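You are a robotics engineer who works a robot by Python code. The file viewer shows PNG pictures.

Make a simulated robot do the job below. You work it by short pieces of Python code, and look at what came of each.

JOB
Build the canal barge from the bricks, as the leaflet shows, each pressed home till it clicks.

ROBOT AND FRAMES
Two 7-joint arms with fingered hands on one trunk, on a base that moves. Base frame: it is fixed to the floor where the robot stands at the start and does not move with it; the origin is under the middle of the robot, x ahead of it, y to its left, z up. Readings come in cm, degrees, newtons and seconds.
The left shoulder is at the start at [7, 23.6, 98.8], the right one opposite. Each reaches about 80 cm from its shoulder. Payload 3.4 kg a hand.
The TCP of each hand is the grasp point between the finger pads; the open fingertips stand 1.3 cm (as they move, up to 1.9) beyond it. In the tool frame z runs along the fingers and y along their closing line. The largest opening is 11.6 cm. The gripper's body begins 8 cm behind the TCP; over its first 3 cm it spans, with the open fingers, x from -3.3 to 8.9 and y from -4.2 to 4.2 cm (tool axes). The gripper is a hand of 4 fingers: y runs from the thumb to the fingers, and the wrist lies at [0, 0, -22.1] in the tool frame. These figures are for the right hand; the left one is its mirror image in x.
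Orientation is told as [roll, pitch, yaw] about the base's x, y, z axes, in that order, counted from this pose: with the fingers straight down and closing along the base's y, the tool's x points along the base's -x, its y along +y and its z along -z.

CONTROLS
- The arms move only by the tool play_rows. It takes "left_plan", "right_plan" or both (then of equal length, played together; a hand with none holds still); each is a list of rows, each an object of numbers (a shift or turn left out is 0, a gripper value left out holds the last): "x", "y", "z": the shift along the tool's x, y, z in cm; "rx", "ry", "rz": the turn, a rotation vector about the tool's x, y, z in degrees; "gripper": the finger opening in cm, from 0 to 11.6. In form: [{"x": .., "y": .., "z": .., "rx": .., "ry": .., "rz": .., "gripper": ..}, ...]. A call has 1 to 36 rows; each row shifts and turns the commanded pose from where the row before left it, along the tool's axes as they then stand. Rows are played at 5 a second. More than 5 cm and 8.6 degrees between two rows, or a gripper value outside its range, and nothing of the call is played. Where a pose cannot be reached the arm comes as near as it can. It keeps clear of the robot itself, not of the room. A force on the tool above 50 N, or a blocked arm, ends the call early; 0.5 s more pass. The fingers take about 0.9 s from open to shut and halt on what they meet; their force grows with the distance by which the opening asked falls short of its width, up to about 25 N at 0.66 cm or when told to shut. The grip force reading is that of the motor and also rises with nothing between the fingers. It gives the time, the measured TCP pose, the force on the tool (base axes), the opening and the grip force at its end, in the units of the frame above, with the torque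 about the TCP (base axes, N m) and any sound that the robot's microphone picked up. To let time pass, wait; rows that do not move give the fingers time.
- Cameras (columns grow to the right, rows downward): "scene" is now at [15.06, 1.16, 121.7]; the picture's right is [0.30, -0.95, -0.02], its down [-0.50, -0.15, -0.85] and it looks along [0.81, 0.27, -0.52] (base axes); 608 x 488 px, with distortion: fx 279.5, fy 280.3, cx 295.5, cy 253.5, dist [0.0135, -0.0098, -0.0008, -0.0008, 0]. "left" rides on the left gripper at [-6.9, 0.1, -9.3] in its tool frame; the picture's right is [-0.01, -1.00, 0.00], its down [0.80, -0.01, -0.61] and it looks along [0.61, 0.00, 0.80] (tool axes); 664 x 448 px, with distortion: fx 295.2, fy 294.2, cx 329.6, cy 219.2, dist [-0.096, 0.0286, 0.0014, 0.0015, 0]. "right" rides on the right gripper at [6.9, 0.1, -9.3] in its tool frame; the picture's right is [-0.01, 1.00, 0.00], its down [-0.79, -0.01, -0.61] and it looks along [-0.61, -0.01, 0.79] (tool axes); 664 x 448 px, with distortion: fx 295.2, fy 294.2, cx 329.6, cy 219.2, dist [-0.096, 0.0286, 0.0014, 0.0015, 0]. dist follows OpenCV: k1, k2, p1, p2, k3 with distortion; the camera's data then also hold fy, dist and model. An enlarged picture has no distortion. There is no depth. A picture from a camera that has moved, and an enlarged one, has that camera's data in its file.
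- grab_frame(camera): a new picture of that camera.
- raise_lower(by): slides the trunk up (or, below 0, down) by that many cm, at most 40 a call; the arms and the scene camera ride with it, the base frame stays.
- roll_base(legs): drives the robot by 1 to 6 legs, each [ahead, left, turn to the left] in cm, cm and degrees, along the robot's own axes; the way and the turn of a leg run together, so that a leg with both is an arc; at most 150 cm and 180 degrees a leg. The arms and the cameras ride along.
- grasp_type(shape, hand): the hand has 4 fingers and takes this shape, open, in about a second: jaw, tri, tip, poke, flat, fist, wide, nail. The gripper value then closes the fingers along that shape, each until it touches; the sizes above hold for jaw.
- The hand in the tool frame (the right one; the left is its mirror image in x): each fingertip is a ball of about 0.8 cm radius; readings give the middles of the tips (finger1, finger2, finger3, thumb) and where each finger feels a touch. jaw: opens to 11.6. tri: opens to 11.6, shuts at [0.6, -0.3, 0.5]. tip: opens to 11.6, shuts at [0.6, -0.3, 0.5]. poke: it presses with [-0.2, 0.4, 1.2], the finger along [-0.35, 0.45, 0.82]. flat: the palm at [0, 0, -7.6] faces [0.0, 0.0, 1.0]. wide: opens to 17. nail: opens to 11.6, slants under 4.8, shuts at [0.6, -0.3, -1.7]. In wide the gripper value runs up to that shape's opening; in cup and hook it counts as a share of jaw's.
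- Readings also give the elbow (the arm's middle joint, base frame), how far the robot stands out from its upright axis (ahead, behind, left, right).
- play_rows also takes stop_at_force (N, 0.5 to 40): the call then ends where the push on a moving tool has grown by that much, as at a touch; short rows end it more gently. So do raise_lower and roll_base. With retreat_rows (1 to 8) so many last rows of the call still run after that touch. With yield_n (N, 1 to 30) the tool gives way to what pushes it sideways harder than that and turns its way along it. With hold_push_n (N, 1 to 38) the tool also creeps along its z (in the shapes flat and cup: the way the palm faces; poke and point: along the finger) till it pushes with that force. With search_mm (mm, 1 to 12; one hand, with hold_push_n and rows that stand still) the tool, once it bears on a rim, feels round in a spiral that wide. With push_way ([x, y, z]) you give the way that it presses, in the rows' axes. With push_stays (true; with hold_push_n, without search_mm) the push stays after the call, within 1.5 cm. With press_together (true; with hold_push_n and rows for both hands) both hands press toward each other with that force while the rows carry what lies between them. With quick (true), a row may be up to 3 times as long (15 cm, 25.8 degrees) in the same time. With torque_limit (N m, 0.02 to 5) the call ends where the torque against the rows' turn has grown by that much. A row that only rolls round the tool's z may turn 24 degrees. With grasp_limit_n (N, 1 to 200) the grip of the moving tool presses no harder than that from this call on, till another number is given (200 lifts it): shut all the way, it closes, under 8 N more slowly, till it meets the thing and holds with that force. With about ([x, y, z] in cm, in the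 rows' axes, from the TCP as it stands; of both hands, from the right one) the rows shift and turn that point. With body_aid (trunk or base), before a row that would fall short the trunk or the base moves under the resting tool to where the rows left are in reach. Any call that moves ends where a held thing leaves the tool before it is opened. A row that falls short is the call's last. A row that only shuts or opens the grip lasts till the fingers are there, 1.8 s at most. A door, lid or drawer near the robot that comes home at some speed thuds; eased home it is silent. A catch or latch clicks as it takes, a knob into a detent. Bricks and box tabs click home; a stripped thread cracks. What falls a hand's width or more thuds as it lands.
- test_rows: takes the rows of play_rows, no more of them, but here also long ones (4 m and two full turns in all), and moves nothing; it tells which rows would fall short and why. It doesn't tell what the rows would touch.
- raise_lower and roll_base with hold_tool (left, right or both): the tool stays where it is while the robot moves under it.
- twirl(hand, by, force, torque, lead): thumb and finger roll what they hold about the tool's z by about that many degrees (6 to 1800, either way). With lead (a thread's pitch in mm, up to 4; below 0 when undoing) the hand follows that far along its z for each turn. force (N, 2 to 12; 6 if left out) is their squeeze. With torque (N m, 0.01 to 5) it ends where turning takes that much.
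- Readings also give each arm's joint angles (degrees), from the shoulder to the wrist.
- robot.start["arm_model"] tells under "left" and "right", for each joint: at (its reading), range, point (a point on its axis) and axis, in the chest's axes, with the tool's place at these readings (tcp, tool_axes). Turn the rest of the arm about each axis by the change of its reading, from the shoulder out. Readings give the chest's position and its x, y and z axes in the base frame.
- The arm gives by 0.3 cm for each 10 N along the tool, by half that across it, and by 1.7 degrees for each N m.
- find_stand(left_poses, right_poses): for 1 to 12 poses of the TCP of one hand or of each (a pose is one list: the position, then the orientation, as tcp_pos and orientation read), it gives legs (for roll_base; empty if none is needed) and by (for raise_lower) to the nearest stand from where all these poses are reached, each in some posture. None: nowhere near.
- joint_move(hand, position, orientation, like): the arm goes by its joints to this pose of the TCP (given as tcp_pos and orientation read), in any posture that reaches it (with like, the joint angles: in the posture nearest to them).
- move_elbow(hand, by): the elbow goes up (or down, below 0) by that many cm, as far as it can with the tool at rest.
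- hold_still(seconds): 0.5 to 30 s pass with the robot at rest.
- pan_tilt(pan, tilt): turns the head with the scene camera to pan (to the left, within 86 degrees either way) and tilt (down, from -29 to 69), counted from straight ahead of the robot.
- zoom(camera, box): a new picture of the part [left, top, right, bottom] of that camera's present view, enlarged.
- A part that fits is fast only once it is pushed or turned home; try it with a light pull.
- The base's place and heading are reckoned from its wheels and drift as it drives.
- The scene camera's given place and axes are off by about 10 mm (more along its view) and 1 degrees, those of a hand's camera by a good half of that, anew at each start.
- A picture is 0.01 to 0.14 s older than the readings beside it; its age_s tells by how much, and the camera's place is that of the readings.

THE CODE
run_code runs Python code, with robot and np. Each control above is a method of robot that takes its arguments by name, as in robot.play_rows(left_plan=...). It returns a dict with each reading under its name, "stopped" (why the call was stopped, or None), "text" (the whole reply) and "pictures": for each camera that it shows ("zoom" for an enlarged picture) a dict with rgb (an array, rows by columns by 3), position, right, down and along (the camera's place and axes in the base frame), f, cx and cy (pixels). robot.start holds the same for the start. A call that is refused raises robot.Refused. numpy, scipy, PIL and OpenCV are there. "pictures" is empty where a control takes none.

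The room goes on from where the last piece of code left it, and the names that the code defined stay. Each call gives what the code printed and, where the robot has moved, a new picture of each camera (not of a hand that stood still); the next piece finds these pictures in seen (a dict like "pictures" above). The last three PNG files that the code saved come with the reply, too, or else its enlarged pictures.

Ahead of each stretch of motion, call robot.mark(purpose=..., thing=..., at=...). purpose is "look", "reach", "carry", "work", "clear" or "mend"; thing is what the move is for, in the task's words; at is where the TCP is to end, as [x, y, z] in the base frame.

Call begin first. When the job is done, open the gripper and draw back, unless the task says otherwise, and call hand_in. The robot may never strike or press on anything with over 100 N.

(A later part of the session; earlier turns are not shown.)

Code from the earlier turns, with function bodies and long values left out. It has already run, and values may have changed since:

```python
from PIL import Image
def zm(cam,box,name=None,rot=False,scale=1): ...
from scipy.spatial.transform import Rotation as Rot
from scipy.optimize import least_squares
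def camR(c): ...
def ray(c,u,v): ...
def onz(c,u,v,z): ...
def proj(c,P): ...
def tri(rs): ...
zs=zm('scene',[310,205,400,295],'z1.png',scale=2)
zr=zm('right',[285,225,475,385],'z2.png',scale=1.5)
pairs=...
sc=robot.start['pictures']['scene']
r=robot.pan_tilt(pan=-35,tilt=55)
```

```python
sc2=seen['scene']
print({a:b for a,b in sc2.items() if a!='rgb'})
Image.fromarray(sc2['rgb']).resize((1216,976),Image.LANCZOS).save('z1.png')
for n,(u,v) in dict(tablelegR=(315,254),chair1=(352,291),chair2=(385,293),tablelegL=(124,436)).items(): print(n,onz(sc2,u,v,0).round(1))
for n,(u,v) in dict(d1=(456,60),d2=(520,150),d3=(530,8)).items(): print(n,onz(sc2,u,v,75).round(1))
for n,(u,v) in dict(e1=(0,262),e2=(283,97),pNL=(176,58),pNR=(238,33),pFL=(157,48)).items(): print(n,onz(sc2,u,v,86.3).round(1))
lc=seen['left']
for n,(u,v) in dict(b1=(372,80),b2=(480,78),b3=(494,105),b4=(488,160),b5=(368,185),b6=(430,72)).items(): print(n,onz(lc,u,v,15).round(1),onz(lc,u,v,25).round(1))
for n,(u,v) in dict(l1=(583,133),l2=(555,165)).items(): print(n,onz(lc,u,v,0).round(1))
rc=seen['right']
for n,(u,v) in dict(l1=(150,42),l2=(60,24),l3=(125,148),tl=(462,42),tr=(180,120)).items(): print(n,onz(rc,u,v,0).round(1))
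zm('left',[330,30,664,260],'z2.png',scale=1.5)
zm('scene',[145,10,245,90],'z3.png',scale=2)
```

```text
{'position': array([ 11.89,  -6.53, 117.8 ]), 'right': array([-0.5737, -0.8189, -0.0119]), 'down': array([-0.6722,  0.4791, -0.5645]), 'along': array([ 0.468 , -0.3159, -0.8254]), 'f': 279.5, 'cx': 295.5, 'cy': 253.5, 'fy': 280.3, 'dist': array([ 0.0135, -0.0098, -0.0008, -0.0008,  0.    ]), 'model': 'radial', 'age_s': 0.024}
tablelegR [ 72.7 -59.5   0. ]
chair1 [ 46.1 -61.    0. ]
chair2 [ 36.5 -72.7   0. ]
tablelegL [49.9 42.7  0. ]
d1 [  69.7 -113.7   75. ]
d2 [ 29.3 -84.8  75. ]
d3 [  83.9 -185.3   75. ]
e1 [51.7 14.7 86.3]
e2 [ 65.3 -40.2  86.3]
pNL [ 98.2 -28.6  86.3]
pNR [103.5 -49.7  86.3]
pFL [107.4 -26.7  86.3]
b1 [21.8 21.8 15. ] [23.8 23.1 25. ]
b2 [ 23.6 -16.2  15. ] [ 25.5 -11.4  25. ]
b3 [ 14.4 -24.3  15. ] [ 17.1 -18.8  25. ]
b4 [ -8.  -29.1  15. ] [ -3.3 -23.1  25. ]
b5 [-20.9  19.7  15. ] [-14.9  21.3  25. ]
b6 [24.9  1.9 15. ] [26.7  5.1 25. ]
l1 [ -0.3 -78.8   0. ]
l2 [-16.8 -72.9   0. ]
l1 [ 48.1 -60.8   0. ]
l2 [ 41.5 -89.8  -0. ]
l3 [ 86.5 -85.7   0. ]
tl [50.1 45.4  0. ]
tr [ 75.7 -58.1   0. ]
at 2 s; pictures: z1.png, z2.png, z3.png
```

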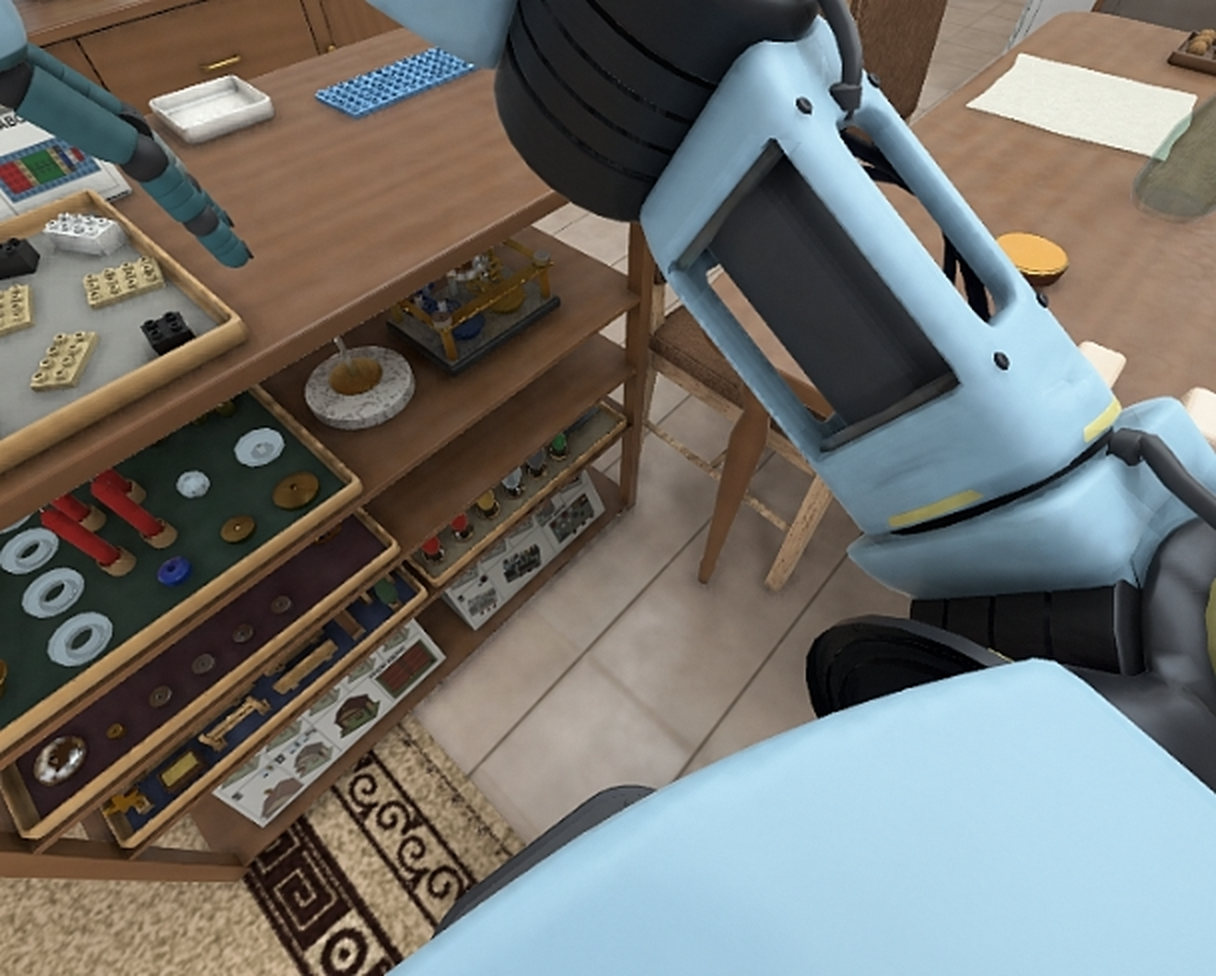

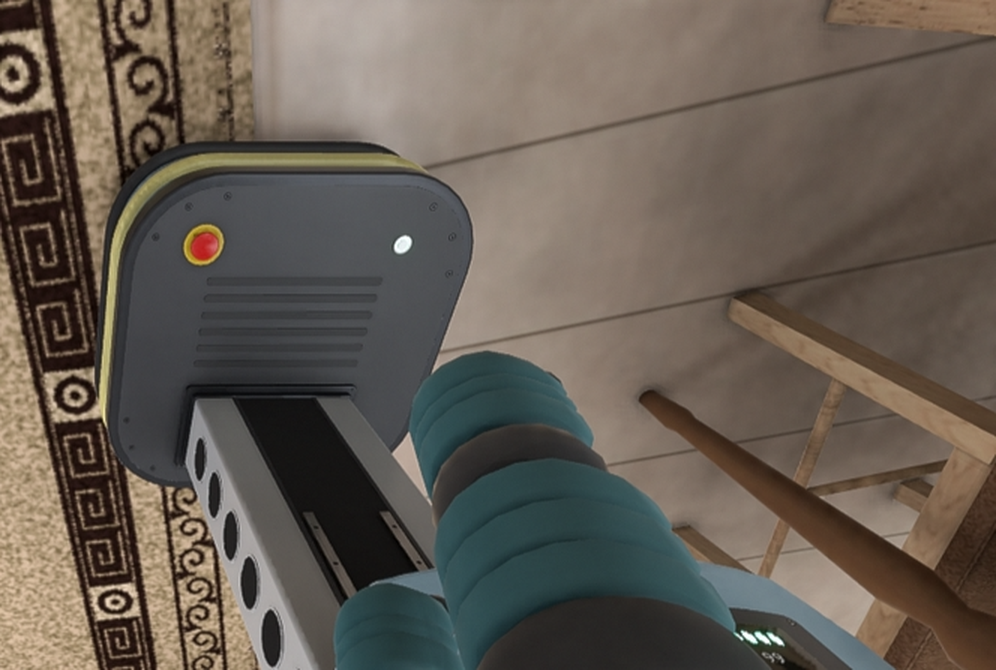

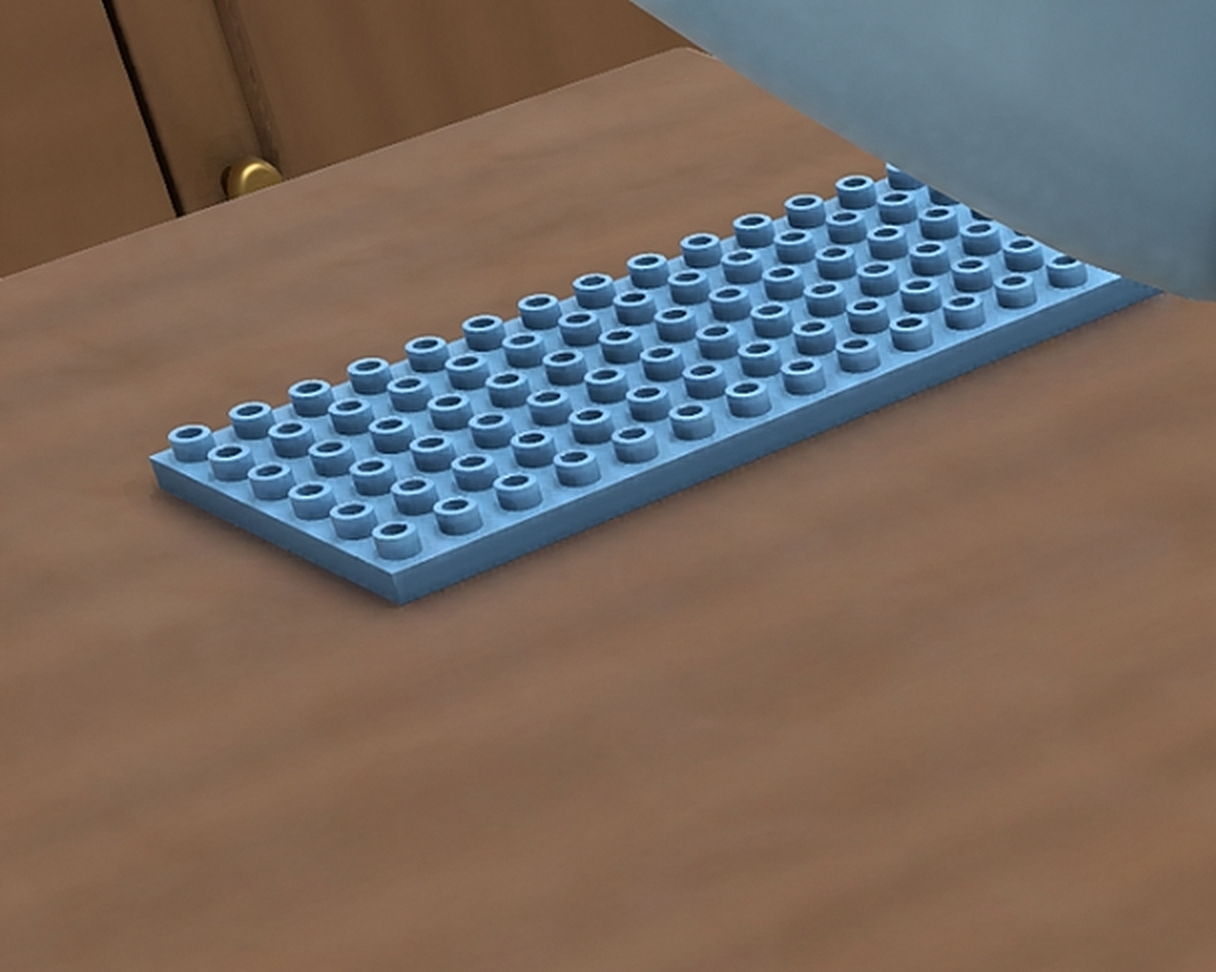

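```python
R0=np.diag([-1.,1,-1])
def ori2R(o): return Rot.from_euler('xyz',o,degrees=True).as_matrix()@R0
def R2ori(R): return Rot.from_matrix(R@R0).as_euler('xyz',degrees=True)
def Rz(a): return Rot.from_euler('z',a,degrees=True).as_matrix()
AM=robot.start['arm_model']
def fk(q,side='right'):
    m=AM[side]; R=np.eye(3); t=np.zeros(3); pts=[]
    for i in range(7):
        a=np.array(m['axis'][i]);a=a/np.linalg.norm(a);p=np.array(m['point'][i])
        pts.append(R@p+t)
        Ri=Rot.from_rotvec(a*np.radians(q[i]-m['at'][i])).as_matrix()
        t=R@(p-Ri@p)+t; R=R@Ri
    return R@np.array(m['tcp'])+t, R@np.array(m['tool_axes']).T, np.array(pts)
p,R,pts=fk(AM['right']['at']); print(p,pts)
print('upper',np.linalg.norm(pts[3]-pts[1]),'fore',np.linalg.norm(pts[5]-pts[3]))
for q4 in [2,10,20,30,40,55]:
    q=list(AM['right']['at']);q[3]=q4;_,_,pp=fk(q);print(q4,np.linalg.norm(pp[5]-pp[1]).round(1),np.linalg.norm(pp[5]-pp[0]).round(1))
TA=13.0
dv=np.array([np.cos(np.radians(TA)),np.sin(np.radians(TA)),0]);rv=np.array([dv[1],-dv[0],0])
dr=lambda P:(round(float(np.dot(P,dv)),1),round(float(np.dot(P,rv)),1))
for n,(u,v) in dict(e1=(0,243),e2=(277,95),e1b=(0,255),e2b=(284,101),trayNR=(122,162)).items(): print(n,dr(onz(sc2,u,v,86.3 if n in('e1','e2') else (88.5 if n=='trayNR' else 83.5))))
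for n,(u,v) in dict(tNL=(147,281),tNR=(608,299),pNL=(489,226),pNR=(568,227),pFL=(470,212),leafR=(383,216),dish=(440,210)).items(): print(n,dr(onz(sc,u,v,86.3)))
for n,(u,v) in dict(e1=(0,272),e2=(330,206),e3=(664,146),e1b=(0,283),e2b=(330,216),e3b=(664,157)).items(): print(n,dr(onz(rc,u,v,83.5 if len(n)==2 else 86.3)))
for P in [(72.7,-59.5,0),(49.9,42.7,0),(47,-61,0),(36.5,-72.7,0),(-.3,-78.8,0),(-16.8,-72.9,0)]: print(P,dr(P))
```

```text
[46.26  3.76  3.59] [[  6.76 -15.32   0.05]
 [  6.76 -22.01   0.16]
 [ 14.12 -21.82   3.79]
 [ 30.95 -18.57  12.78]
 [ 37.37 -12.26  17.43]
 [ 46.14   4.48  25.72]
 [ 46.17   4.3   20.23]]
upper 27.50007454535351 fore 30.487410516473844
2 57.8 58.0
10 58.0 57.7
20 57.8 56.9
30 57.2 55.7
40 56.2 54.1
55 53.8 50.9
e1 (57.3, -1.6)
e2 (56.2, 53.6)
e1b (59.0, -3.3)
e2b (57.1, 56.6)
trayNR (57.2, 18.3)
tNL (59.6, -33.4)
tNR (59.4, 56.5)
pNL (90.0, 49.9)
pNR (90.3, 70.9)
pFL (99.8, 49.0)
leafR (95.6, 21.9)
dish (101.0, 40.5)
e1 (57.9, 65.5)
e2 (58.1, 12.9)
e3 (58.7, -24.3)
e1b (57.9, 62.1)
e2b (57.5, 12.8)
e3b (58.1, -21.7)
(72.7, -59.5, 0) (57.5, 74.3)
(49.9, 42.7, 0) (58.2, -30.4)
(47, -61, 0) (32.1, 70.0)
(36.5, -72.7, 0) (19.2, 79.0)
(-0.3, -78.8, 0) (-18.0, 76.7)
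(-16.8, -72.9, 0) (-32.8, 67.3)
at 2 s; pictures: none, as the robot has not moved
```

```python
px={'k1':(226,216,2),'k2':(227,244,2),'k3':(185,264,2),'k4':(287,264,2),'k5':(333,219,2),'k22':(370,269,2),'w1':(201,241,2),'w2':(364,224,2),'w12':(182,254,2),'r12':(248,230,2),'b12':(294,245,2),'win':(253,205,4),'g1':(260,219,2),'g2':(227,259,2),'r34':(292,223,.7),'t34':(364,244,.7),'ta':(278,236,.7),'tb':(329,236,.7),'tc':(333,259,.7),'t23':(256,250,.7)}
rough={k:onz(sc,u,v,86.7+h) for k,(u,v,h) in px.items()}
for k,P in rough.items(): print(k,dr(P))
lo=np.array(AM['right']['range'])[:,0];hi=np.array(AM['right']['range'])[:,1]
def ik(Pc,Rc,q0,w=0.002):
    q0=np.clip(q0,lo+1.1,hi-1.1)
    def f(q):
        p,R,_=fk(q); return np.r_[p-Pc,Rot.from_matrix(R@Rc.T).as_rotvec()*30,(q-q0)*w]
    s=least_squares(f,q0,bounds=(lo+1,hi-1),max_nfev=60); return s.x,np.linalg.norm(s.fun[:6])
def DR(d,r,z=0): return dv*d+rv*r+np.array([0,0,z])
def check(stand,h,P,yaw,q0=(50,20,-40,50,-60,70,100)):
    d,r,a=stand; Rb=Rz(TA+a); c=DR(d,r,98.9+h)+Rb@np.array([0,-1.5,0])
    q,e=ik(Rb.T@(P-c),Rb.T@ori2R([0,0,yaw]),np.array(q0,float)); return q.round(0),round(e,2),(c+Rb@fk(q)[2][3]).round(0)
for st in [(25,27,35),(25,22,40),(25,27,20)]:
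    print(st,check(st,14,DR(95,60,87.3),TA+90))
for st in [(25,-12,35),(25,-10,45)]:
    print(st)
    for k in ['k1','k3','win','w2','k22','w12']: print(k,check(st,14,rough[k],TA+30))
    for P in [DR(68,24,88),DR(68,43,88),DR(75,43,98)]: print(dr(P),check(st,14,P,TA))
```

```text
k1 (88.1, -24.6)
k2 (71.9, -19.5)
k3 (62.9, -26.0)
k4 (64.2, -4.1)
k5 (87.5, 6.4)
k22 (63.3, 13.1)
w1 (73.0, -26.3)
w2 (84.7, 14.6)
w12 (66.8, -28.4)
r12 (79.6, -16.1)
b12 (72.3, -3.3)
win (91.9, -17.2)
g1 (86.5, -14.2)
g2 (65.4, -17.5)
r34 (87.1, -5.2)
t34 (76.0, 13.6)
ta (79.1, -8.1)
tb (79.8, 5.1)
tc (68.7, 5.8)
t23 (71.7, -12.5)
(25, 27, 35) (array([ 50.,  80., -48.,  54., -95.,  88.,   6.]), np.float64(0.0), array([ 76., -44., 111.]))
(25, 22, 40) (array([ 40.,  89., -50.,  45., -82.,  83.,  -5.]), np.float64(0.0), array([ 76., -39., 113.]))
(25, 27, 20) (array([  79.,   48.,  -70.,   30., -103.,   89.,    0.]), np.float64(0.0), array([ 76., -41., 110.]))
(25, -12, 35)
k1 (array([  75.,   34.,  -68.,   63., -106.,   96.,  121.]), np.float64(0.0), array([ 69.,  15., 108.]))
k3 (array([  61.,   36.,  -64.,  117., -107.,  106.,  169.]), np.float64(0.0), array([ 68.,  13., 103.]))
win (array([  75.,   43.,  -64.,   63., -106.,   99.,  112.]), np.float64(0.0), array([ 70.,  11., 109.]))
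w2 (array([ 44., 105., -58.,  98., -80.,  75.,  90.]), np.float64(0.0), array([ 62., -13., 118.]))
k22 (array([ 42., 143., -74., 143., -74.,  53.,  94.]), np.float64(1.78), array([ 49., -15., 129.]))
w12 (array([  65.,   33.,  -65.,  106., -107.,  105.,  161.]), np.float64(0.0), array([ 68.,  15., 104.]))
(68.0, 24.0) (array([ 48., 142., -85., 125., -72.,  55., 103.]), np.float64(0.0), array([ 48., -17., 127.]))
(68.0, 43.0) (array([ 56., 135., -98.,  85., -60.,  63.,  65.]), np.float64(0.0), array([ 49., -18., 123.]))
(75.0, 43.0) (array([ 58., 127., -77.,  69., -67.,  85.,  68.]), np.float64(0.0), array([ 53., -18., 121.]))
(25, -10, 45)
k1 (array([  68.,   49.,  -59.,   75., -107.,   98.,  126.]), np.float64(0.0), array([ 72.,  15., 107.]))
k3 (array([  47.,   42.,  -49.,  124., -111.,  113.,  171.]), np.float64(0.0), array([ 69.,  15., 100.]))
win (array([  66.,   58.,  -54.,   75., -105.,  100.,  117.]), np.float64(0.0), array([ 73.,  10., 108.]))
w2 (array([ 48., 121., -72., 103., -73.,  67.,  87.]), np.float64(0.0), array([ 62., -11., 122.]))
k22 (array([ 64., 146., -90., 143., -86.,  69., 100.]), np.float64(4.07), array([ 50., -17., 122.]))
w12 (array([  59.,   44.,  -58.,  113., -107.,  105.,  166.]), np.float64(0.0), array([ 71.,  16., 104.]))
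(68.0, 24.0) (array([ -9., 146., -90., 122.,  20.,  28.,  27.]), np.float64(2.46), array([ 62.,   2., 134.]))
(68.0, 43.0) (array([  59.,  146., -108.,   85.,  -56.,   61.,   60.]), np.float64(0.0), array([ 51., -16., 123.]))
(75.0, 43.0) (array([ 64., 139., -87.,  70., -67.,  85.,  65.]), np.float64(0.0), array([ 54., -16., 122.]))
at 2 s; pictures: none, as the robot has not moved
```

```python
# fast FK
def rod(a,t):
    K=np.array([[0,-a[2],a[1]],[a[2],0,-a[0]],[-a[1],a[0],0]]);return np.eye(3)+np.sin(t)*K+(1-np.cos(t))*K@K
AX=np.array(AM['right']['axis']);AX/=np.linalg.norm(AX,axis=1)[:,None];PT=np.array(AM['right']['point']);Q0=np.array(AM['right']['at'])
TCP0=np.array(AM['right']['tcp']);TAX=np.array(AM['right']['tool_axes']).T
def fk(q,side='right'):
    R=np.eye(3); t=np.zeros(3); pts=[]
    for i in range(7):
        p=PT[i];pts.append(R@p+t);Ri=rod(AX[i],np.radians(q[i]-Q0[i]));t=R@(p-Ri@p)+t; R=R@Ri
    return R@TCP0+t,R@TAX,np.array(pts)
def margin(stand,h,P):
    d,r,a=stand; Rb=Rz(TA+a); c=DR(d,r,98.9+h)+Rb@np.array([0,-1.5,0]); Pc=Rb.T@(P-c)
    def f(q):
        p,R,_=fk(np.r_[q,0]); m=np.minimum(q-lo[:6],hi[:6]-q)
        return np.r_[(p-Pc)*3,(R[:,2]-[0,0,-1])*100,np.exp(-m/12)]
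    s=least_squares(f,np.array([60,50,-60,70,-90,90.]),bounds=(lo[:6],hi[:6]),max_nfev=40)
    return (np.minimum(s.x-lo[:6],hi[:6]-s.x).min() if np.linalg.norm(s.fun[:6])<.5 else -1),s.x
tg={'k1':rough['k1'],'win':DR(90,-17,90),'k4':rough['k4'],'k22':rough['k22'],'k3':rough['k3'],'pl':DR(72,25,88),'pr':DR(72,42,88),'pr^':DR(72,42,98),'k4^':DR(64,-4,98)}
for st in [(27,-20,10),(26,-16,15),(26,-15,22),(25,-14,30),(26,-19,22)]:
    for h in [8,16,22]:
        print(st,h,{k:int(margin(st,h,P)[0]) for k,P in tg.items()})
```

```text
(27, -20, 10) 8 {'k1': 21, 'win': 26, 'k4': 8, 'k22': 10, 'k3': 33, 'pl': 32, 'pr': 23, 'pr^': 6, 'k4^': 14}
(27, -20, 10) 16 {'k1': 21, 'win': 30, 'k4': 8, 'k22': 10, 'k3': 33, 'pl': 43, 'pr': 35, 'pr^': 19, 'k4^': 8}
(27, -20, 10) 22 {'k1': 15, 'win': 33, 'k4': 12, 'k22': 13, 'k3': 36, 'pl': 47, 'pr': 43, 'pr^': 30, 'k4^': 7}
(26, -16, 15) 8 {'k1': 18, 'win': 25, 'k4': 8, 'k22': 6, 'k3': 35, 'pl': 35, 'pr': 35, 'pr^': 23, 'k4^': 14}
(26, -16, 15) 16 {'k1': 18, 'win': 28, 'k4': 8, 'k22': 6, 'k3': 38, 'pl': 37, 'pr': 43, 'pr^': 33, 'k4^': 8}
(26, -16, 15) 22 {'k1': -1, 'win': 34, 'k4': 12, 'k22': 9, 'k3': 37, 'pl': 40, 'pr': 49, 'pr^': 39, 'k4^': 7}
(26, -15, 22) 8 {'k1': 25, 'win': 26, 'k4': 3, 'k22': 1, 'k3': 33, 'pl': 28, 'pr': 30, 'pr^': 24, 'k4^': 9}
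(26, -15, 22) 16 {'k1': 33, 'win': 28, 'k4': 3, 'k22': 1, 'k3': 33, 'pl': 26, 'pr': 32, 'pr^': 28, 'k4^': 3}
(26, -15, 22) 22 {'k1': 34, 'win': 35, 'k4': 6, 'k22': 5, 'k3': 36, 'pl': 36, 'pr': 39, 'pr^': 11, 'k4^': 2}
(25, -14, 30) 8 {'k1': 29, 'win': 28, 'k4': -1, 'k22': 0, 'k3': 28, 'pl': 18, 'pr': 22, 'pr^': 19, 'k4^': 5}
(25, -14, 30) 16 {'k1': 30, 'win': 31, 'k4': -1, 'k22': 0, 'k3': 28, 'pl': 21, 'pr': 26, 'pr^': 21, 'k4^': -1}
(25, -14, 30) 22 {'k1': 37, 'win': 37, 'k4': 3, 'k22': 3, 'k3': 31, 'pl': 27, 'pr': 34, 'pr^': 23, 'k4^': -1}
(26, -19, 22) 8 {'k1': 25, 'win': 28, 'k4': 0, 'k22': 5, 'k3': 25, 'pl': 27, 'pr': 32, 'pr^': 25, 'k4^': 7}
(26, -19, 22) 16 {'k1': 30, 'win': 29, 'k4': 0, 'k22': 5, 'k3': 25, 'pl': 27, 'pr': 37, 'pr^': 31, 'k4^': 0}
(26, -19, 22) 22 {'k1': 37, 'win': 37, 'k4': 4, 'k22': 9, 'k3': 28, 'pl': 35, 'pr': 43, 'pr^': 13, 'k4^': 0}
at 2 s; pictures: none, as the robot has not moved
```

```python
S={}
def upd(r,show=False):
    global S; S=r
    if show: brief(r)
    return r
def brief(r):
    keys=['stopped','time_s','right_tcp_pos','right_orientation','right_contact_force','right_wrist_torque','right_finger_gap','right_grip_force','right_joint angles']
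    print(' | '.join(f"{k.replace('right_','')}: {r.get(k)}" for k in keys))
    known=set(robot.start.keys())
    ex={k:v for k,v in r.items() if k not in known}
    if ex: print('  extra:',ex)
def leg_to(d,r_,a):
    x,y,h=S['robot x, y, heading']; D=Rz(-h)@(DR(d,r_)-[x,y,0]); th=TA+a-h
    t=np.radians(th); v=Rz(-th/2)@D*((t/2)/np.sin(t/2) if abs(t)>1e-6 else 1)
    return [float(v[0]),float(v[1]),float(th)]
robot.mark(purpose='reach',thing='blue base plate',at=[float(v) for v in DR(95,59,87)])
upd(robot.raise_lower(by=14),True)
L=leg_to(25.3,26.5,33);print(L)
upd(robot.roll_base(legs=[L]),True)
print(S['robot x, y, heading'],dr(np.r_[S['robot x, y, heading'][:2],0]))
upd(robot.pan_tilt(pan=-55,tilt=40))
print(S['text'])
```

```text
stopped: None | time_s: 3.7 | tcp_pos: [46.6, 0.47, 116.62] | orientation: [0.0, -0.1, -0.1] | contact_force: [-0.8, 0.3, 0.4] | wrist_torque: [0.02, -0.04, 0.01] | finger_gap: 11.57 | grip_force: 0.1 | joint angles: [116.1, -1.3, -76.8, 54.5, -75.0, 115.2, 152.1]
[20.575093343785976, -31.070679980199643, 45.9]
stopped: None | time_s: 6.7 | tcp_pos: [62.32, 14.33, 116.64] | orientation: [0.2, 0.0, 46.4] | contact_force: [0.4, 1.3, -0.3] | wrist_torque: [0.01, 0.0, 0.02] | finger_gap: 11.57 | grip_force: 0.2 | joint angles: [115.7, 2.3, -76.2, 57.4, -74.6, 115.3, 151.7]
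[30.35, -19.92, 46.3] (25.1, 26.2)
time_s: 8.0
left_tcp_pos: [29.6, 32.22, 128.95]
left_orientation: [0.0, 0.0, 46.4]
left_contact_force: [-0.3, 0.5, -0.7]
left_wrist_torque: [-0.01, 0.02, 0.02]
left_finger_gap: 11.58
left_grip_force: 0.1
left_shape: jaw
left_fingertips: [[-1.86, 6.62, 0.45], [1.89, 6.57, 0.46], [1.87, -6.55, 0.53], [-1.82, -6.58, 0.45]]
left_joint angles: [-2.0, 146.6, 20.8, 70.8, 144.4, -115.4, 96.2]
left_elbow: [10.19, 13.86, 136.03]
right_tcp_pos: [62.32, 14.51, 116.7]
right_orientation: [0.2, 0.0, 46.4]
right_contact_force: [-0.6, 0.2, 0.1]
right_wrist_torque: [-0.04, -0.03, 0.0]
right_finger_gap: 11.57
right_grip_force: 0.1
right_shape: jaw
right_fingertips: [[1.88, 6.57, 0.43], [-1.88, 6.66, 0.45], [-1.86, -6.6, 0.41], [1.89, -6.61, 0.5]]
right_joint angles: [115.7, 2.3, -76.3, 57.3, -74.6, 115.3, 151.7]
right_elbow: [68.03, -11.99, 125.19]
trunk travel left (down, up): [-63.3, 30.7]
robot x, y, heading: [30.35, -19.93, 46.3]
stands out: [51.5, 26.3, 44.7, 29.7]
chest position: [30.62, -19.81, 112.73]
chest axes: [[0.6891, 0.7246, -0.0001], [-0.7246, 0.6891, 0.0013], [0.001, -0.0009, 1.0]]
head pan, tilt: [-55.0, 40.1]
at 8 s; pictures: scene, right, left
```

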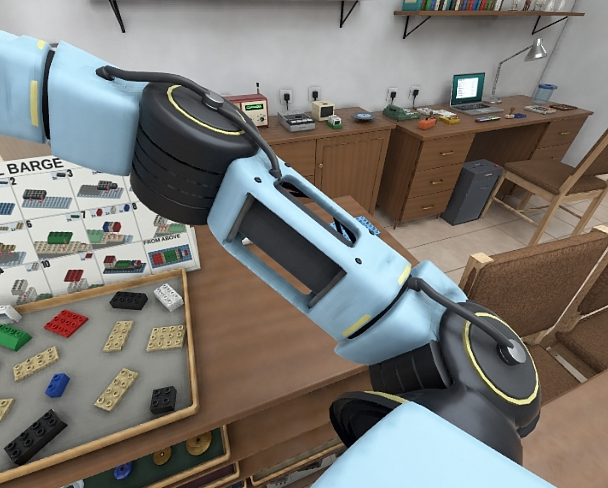

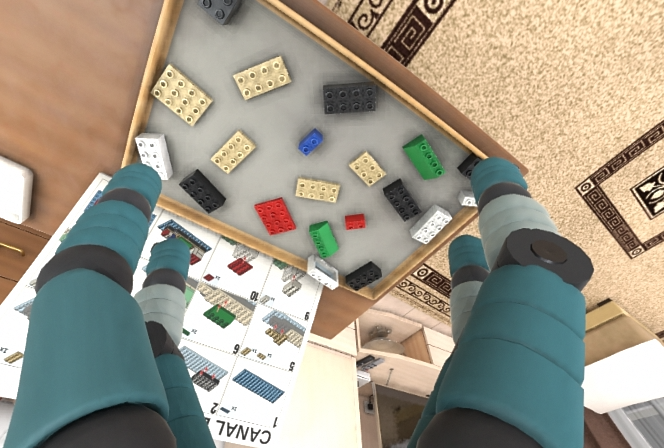

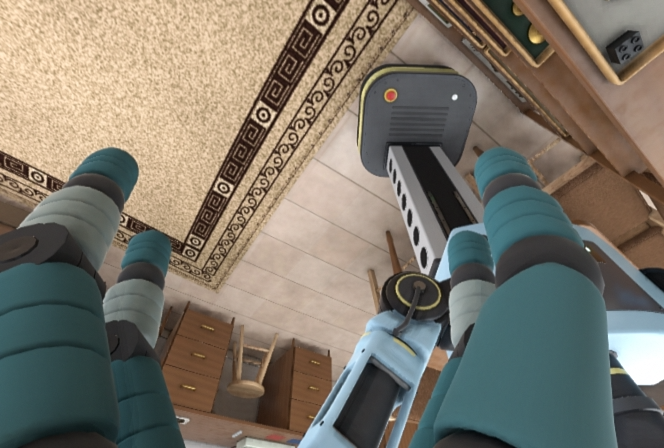

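```python
trayA=[]
for b in [[130,0,320,128],[130,100,320,228],[280,60,470,188],[240,170,430,298],[360,130,520,250]]:
    trayA.append((zm('right',b),S['right_tcp_pos'],S['right_orientation']))
rcA=seen['right']; scA=seen['scene']
zm('scene',[115,165,205,275],'z1.png',scale=2)
zm('scene',[0,170,140,305],'z2.png',scale=2)
zm('right',[130,0,520,300],'z3.png',scale=2,rot=True)
```

```text
at 8 s; pictures: z1.png, z2.png, z3.png
```

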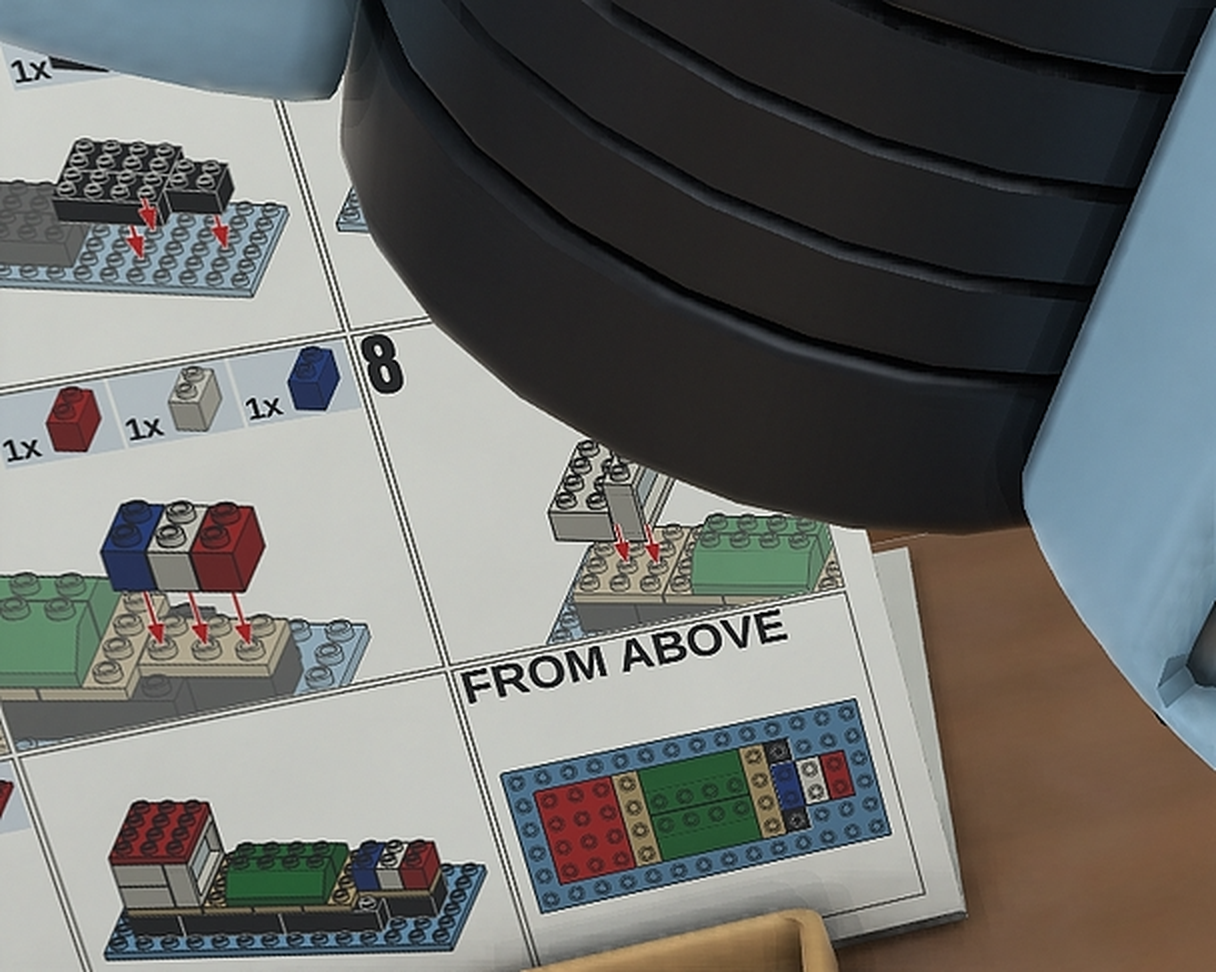

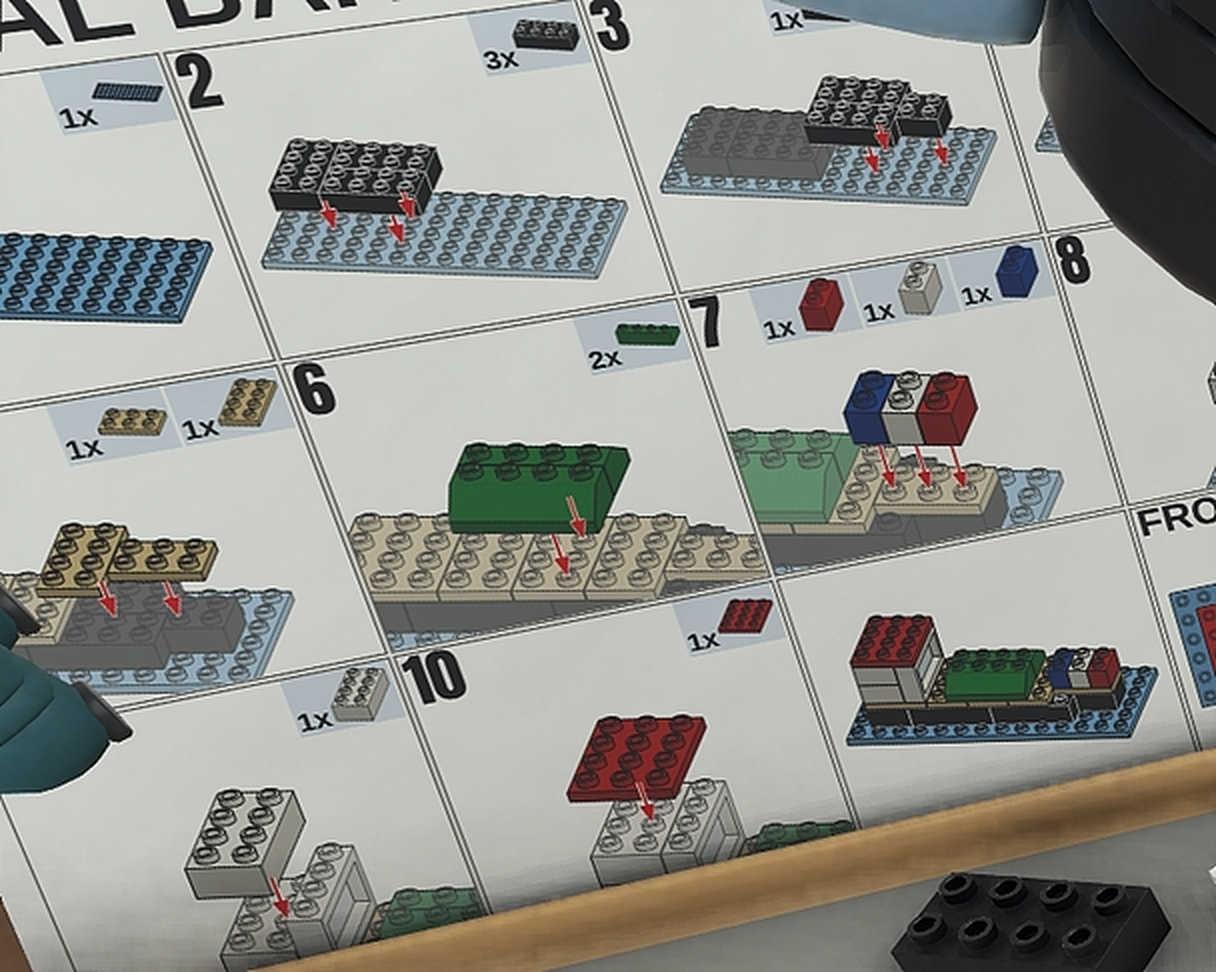

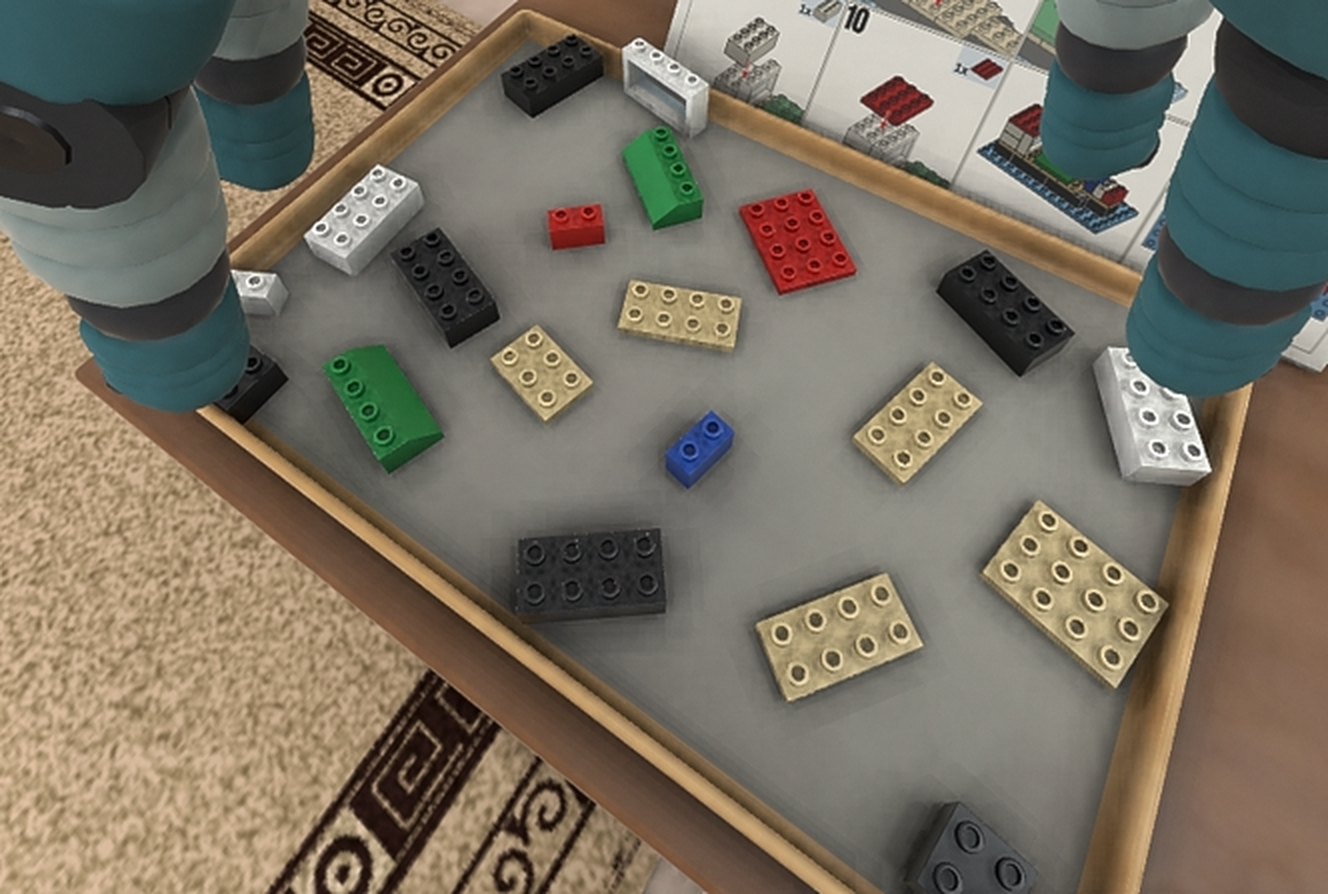

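```python
from scipy.interpolate import PchipInterpolator
def cur(): return np.array(S['right_tcp_pos'],float),ori2R(S['right_orientation'])
def Ry_(yaw): return ori2R([0,0,yaw])
def poses2rows(p0,Rc,poses):
    rows=[];p=p0;R=Rc
    for P,Rn,g in poses:
        s=R.T@(P-p);w=Rot.from_matrix(R.T@Rn).as_rotvec(degrees=True)
        row=dict(x=s[0],y=s[1],z=s[2],rx=w[0],ry=w[1],rz=w[2]);row={k:round(float(v),4) for k,v in row.items()}
        if g is not None: row['gripper']=round(float(g),3)
        rows.append(row);p=P;R=Rn
    return rows
def path(wps,v=4.2,w=7.8,g=None,gspan=(0,1),start=None,ease=True):
    """wps: list of (pos, ori[roll,pitch,yaw]) ; yaw is unwrapped as given relative to YAW tracking"""
    p0,Rc=cur() if start is None else start
    o0=R2ori(Rc); y=wps[0][1][2] if np.ndim(wps[0][1]) else wps[0][1]
    o0[2]=(o0[2]+20)%360-20          # working range of yaw: -20..340
    X=[np.r_[p0,o0]]+[np.r_[P,(o if np.ndim(o) else [0,0,o])] for P,o in wps]; X=np.array(X,float)
    seg=np.maximum(np.linalg.norm(np.diff(X[:,:3],axis=0),axis=1)/v,np.linalg.norm(np.diff(X[:,3:],axis=0),axis=1)/w)+1e-3
    t=np.r_[0,np.cumsum(seg)]
    f=PchipInterpolator(t,X) if len(X)>2 else (lambda s:X[0]+np.outer(s/t[-1],X[1]-X[0]))
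    tt=np.linspace(0,t[-1],600);Y=f(tt)
    c=np.r_[0,np.cumsum(np.maximum(np.linalg.norm(np.diff(Y[:,:3],axis=0),axis=1)/v,np.linalg.norm(np.diff(Y[:,3:],axis=0),axis=1)/w))+1e-9*np.arange(1,600)]
    L=c[-1]
    n=max(1,int(np.ceil(L)))
    if ease and L>1.2:
        n=int(np.ceil(L+0.9)); wt=np.ones(n); wt[0]=.6; wt[-1]=.5
    else: wt=np.ones(n)
    cs=np.cumsum(wt)/wt.sum()*L
    Z=f(np.interp(cs,c,tt)); g0=S['right_finger_gap']
    poses=[]
    for i,z in enumerate(Z):
        gg=None
        if g is not None:
            fr=np.clip(((i+1)/n-gspan[0])/(gspan[1]-gspan[0]),0,1)
            gg=g if fr>0 else None
        poses.append((z[:3],ori2R(z[3:]),gg))
    return poses2rows(p0,Rc,poses)
def play(rows,show=True,**kw):
    for i in range(0,len(rows),36):
        r=upd(robot.play_rows(right_plan=rows[i:i+36],**kw))
        if r['stopped']: break
    if show: brief(r)
    return r
def mark(p,t,at): robot.mark(purpose=p,thing=t,at=[round(float(v),2) for v in at])
rows=path([(DR(74,28,112),52),(DR(89,55,102),55)])
print(len(rows),robot.test_rows(right_plan=rows)['text'])
```

```text
16 every row is in reach
right fingertips at the last pose, as now bent (base frame): [[92.5, -31.2, 101.7], [94.7, -28.1, 101.7], [105.5, -35.7, 101.7], [103.3, -38.8, 101.7]]
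at 8 s; pictures: scene
```

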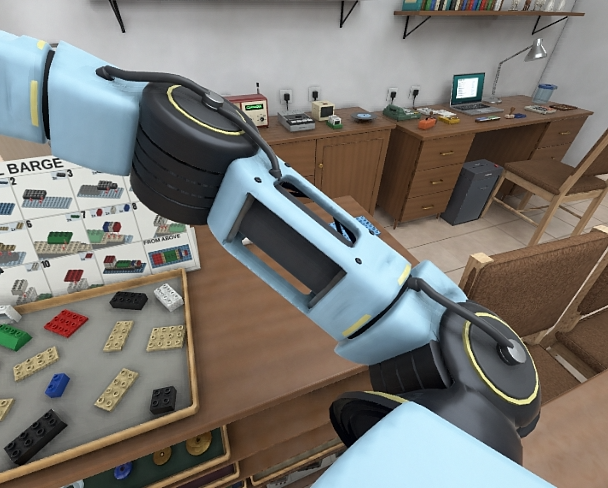

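```python
mark('reach','blue base plate',DR(95,59,87))
rows=path([(DR(74,28,112),50),(DR(90,58,102),52)])
play(rows)
```

```text
stopped: None | time_s: 11.3 | tcp_pos: [91.31, -26.32, 106.93] | orientation: [0.1, -0.1, 51.3] | contact_force: [0.0, 0.1, 0.8] | wrist_torque: [-0.01, -0.03, 0.0] | finger_gap: 11.57 | grip_force: 0.1 | joint angles: [164.4, 86.7, -137.8, 97.6, -82.7, 115.7, 96.0]
  extra: {'right hand out of reach, approached as far as the arm can': 'row 14 (row 14: joint 1, 6 at its end (1 is at the shoulder); short by 4.0 cm and 0.0 degrees)', "right joints allow a turn about the tool's z of": [70.0, -260.0]}
at 11 s; pictures: scene, right
```

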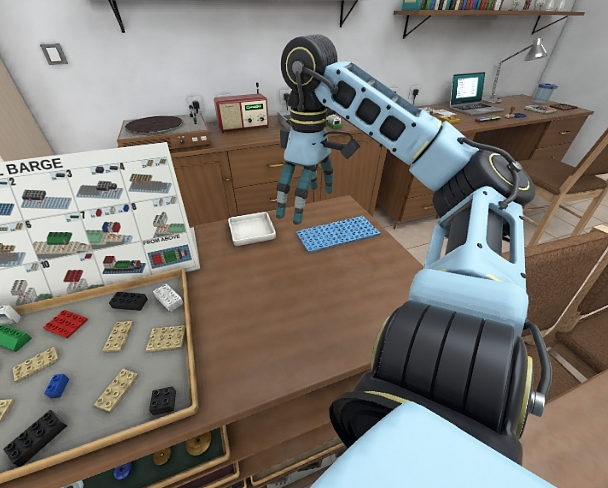

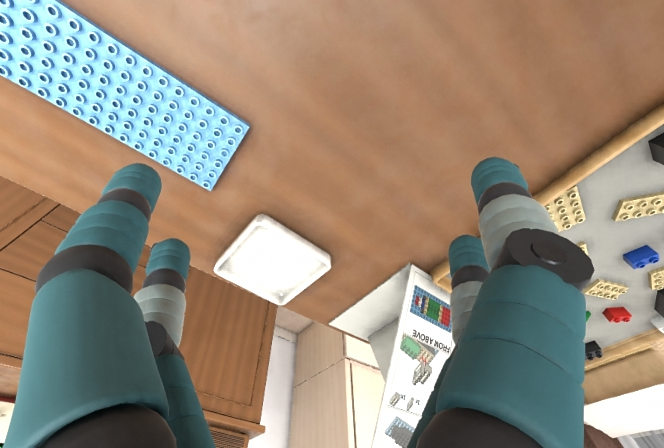

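```python
print(S['text'])
zm('scene',[100,140,195,235],'z1.png',scale=2)
zm('scene',[285,200,395,265],'z2.png',scale=2)
z=zm('right',[60,20,260,200],'z3.png',scale=2)
views=[]
views.append(dict(z=[z,zm('right',[0,0,160,160])],p=np.array(S['right_tcp_pos']),o=np.array(S['right_orientation']),tag='P1'))
```

```text
time_s: 11.3
left_tcp_pos: [29.55, 32.19, 128.97]
left_orientation: [0.0, 0.0, 46.4]
left_contact_force: [-0.2, -0.5, -1.0]
left_wrist_torque: [0.03, -0.01, 0.0]
left_finger_gap: 11.58
left_grip_force: 0.0
left_shape: jaw
left_fingertips: [[-1.86, 6.62, 0.45], [1.89, 6.57, 0.46], [1.87, -6.55, 0.53], [-1.82, -6.58, 0.45]]
left_joint angles: [-2.0, 146.4, 20.6, 70.7, 144.2, -115.3, 96.0]
left_elbow: [10.16, 14.06, 136.02]
right_tcp_pos: [91.31, -26.32, 106.93]
right_orientation: [0.1, -0.1, 51.3]
right_contact_force: [0.0, 0.1, 0.8]
right_wrist_torque: [-0.01, -0.03, 0.0]
right_finger_gap: 11.57
right_grip_force: 0.1
right_shape: jaw
right_fingertips: [[1.88, 6.57, 0.43], [-1.88, 6.66, 0.45], [-1.86, -6.6, 0.41], [1.89, -6.61, 0.5]]
right_joint angles: [164.4, 86.7, -137.8, 97.6, -82.7, 115.7, 96.0]
right_elbow: [74.04, -47.34, 115.57]
right hand out of reach, approached as far as the arm can: row 14 (row 14: joint 1, 6 at its end (1 is at the shoulder); short by 4.0 cm and 0.0 degrees)
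right joints allow a turn about the tool's z of: [70.0, -260.0]
trunk travel left (down, up): [-63.3, 30.7]
robot x, y, heading: [30.35, -19.92, 46.3]
stands out: [46.4, 26.3, 44.7, 56.7]
chest position: [30.49, -19.9, 112.77]
chest axes: [[0.6891, 0.7246, 0.0004], [-0.7246, 0.6891, 0.0026], [0.0016, -0.002, 1.0]]
head pan, tilt: [-55.0, 40.1]
at 11 s; pictures: z1.png, z2.png, z3.png
```

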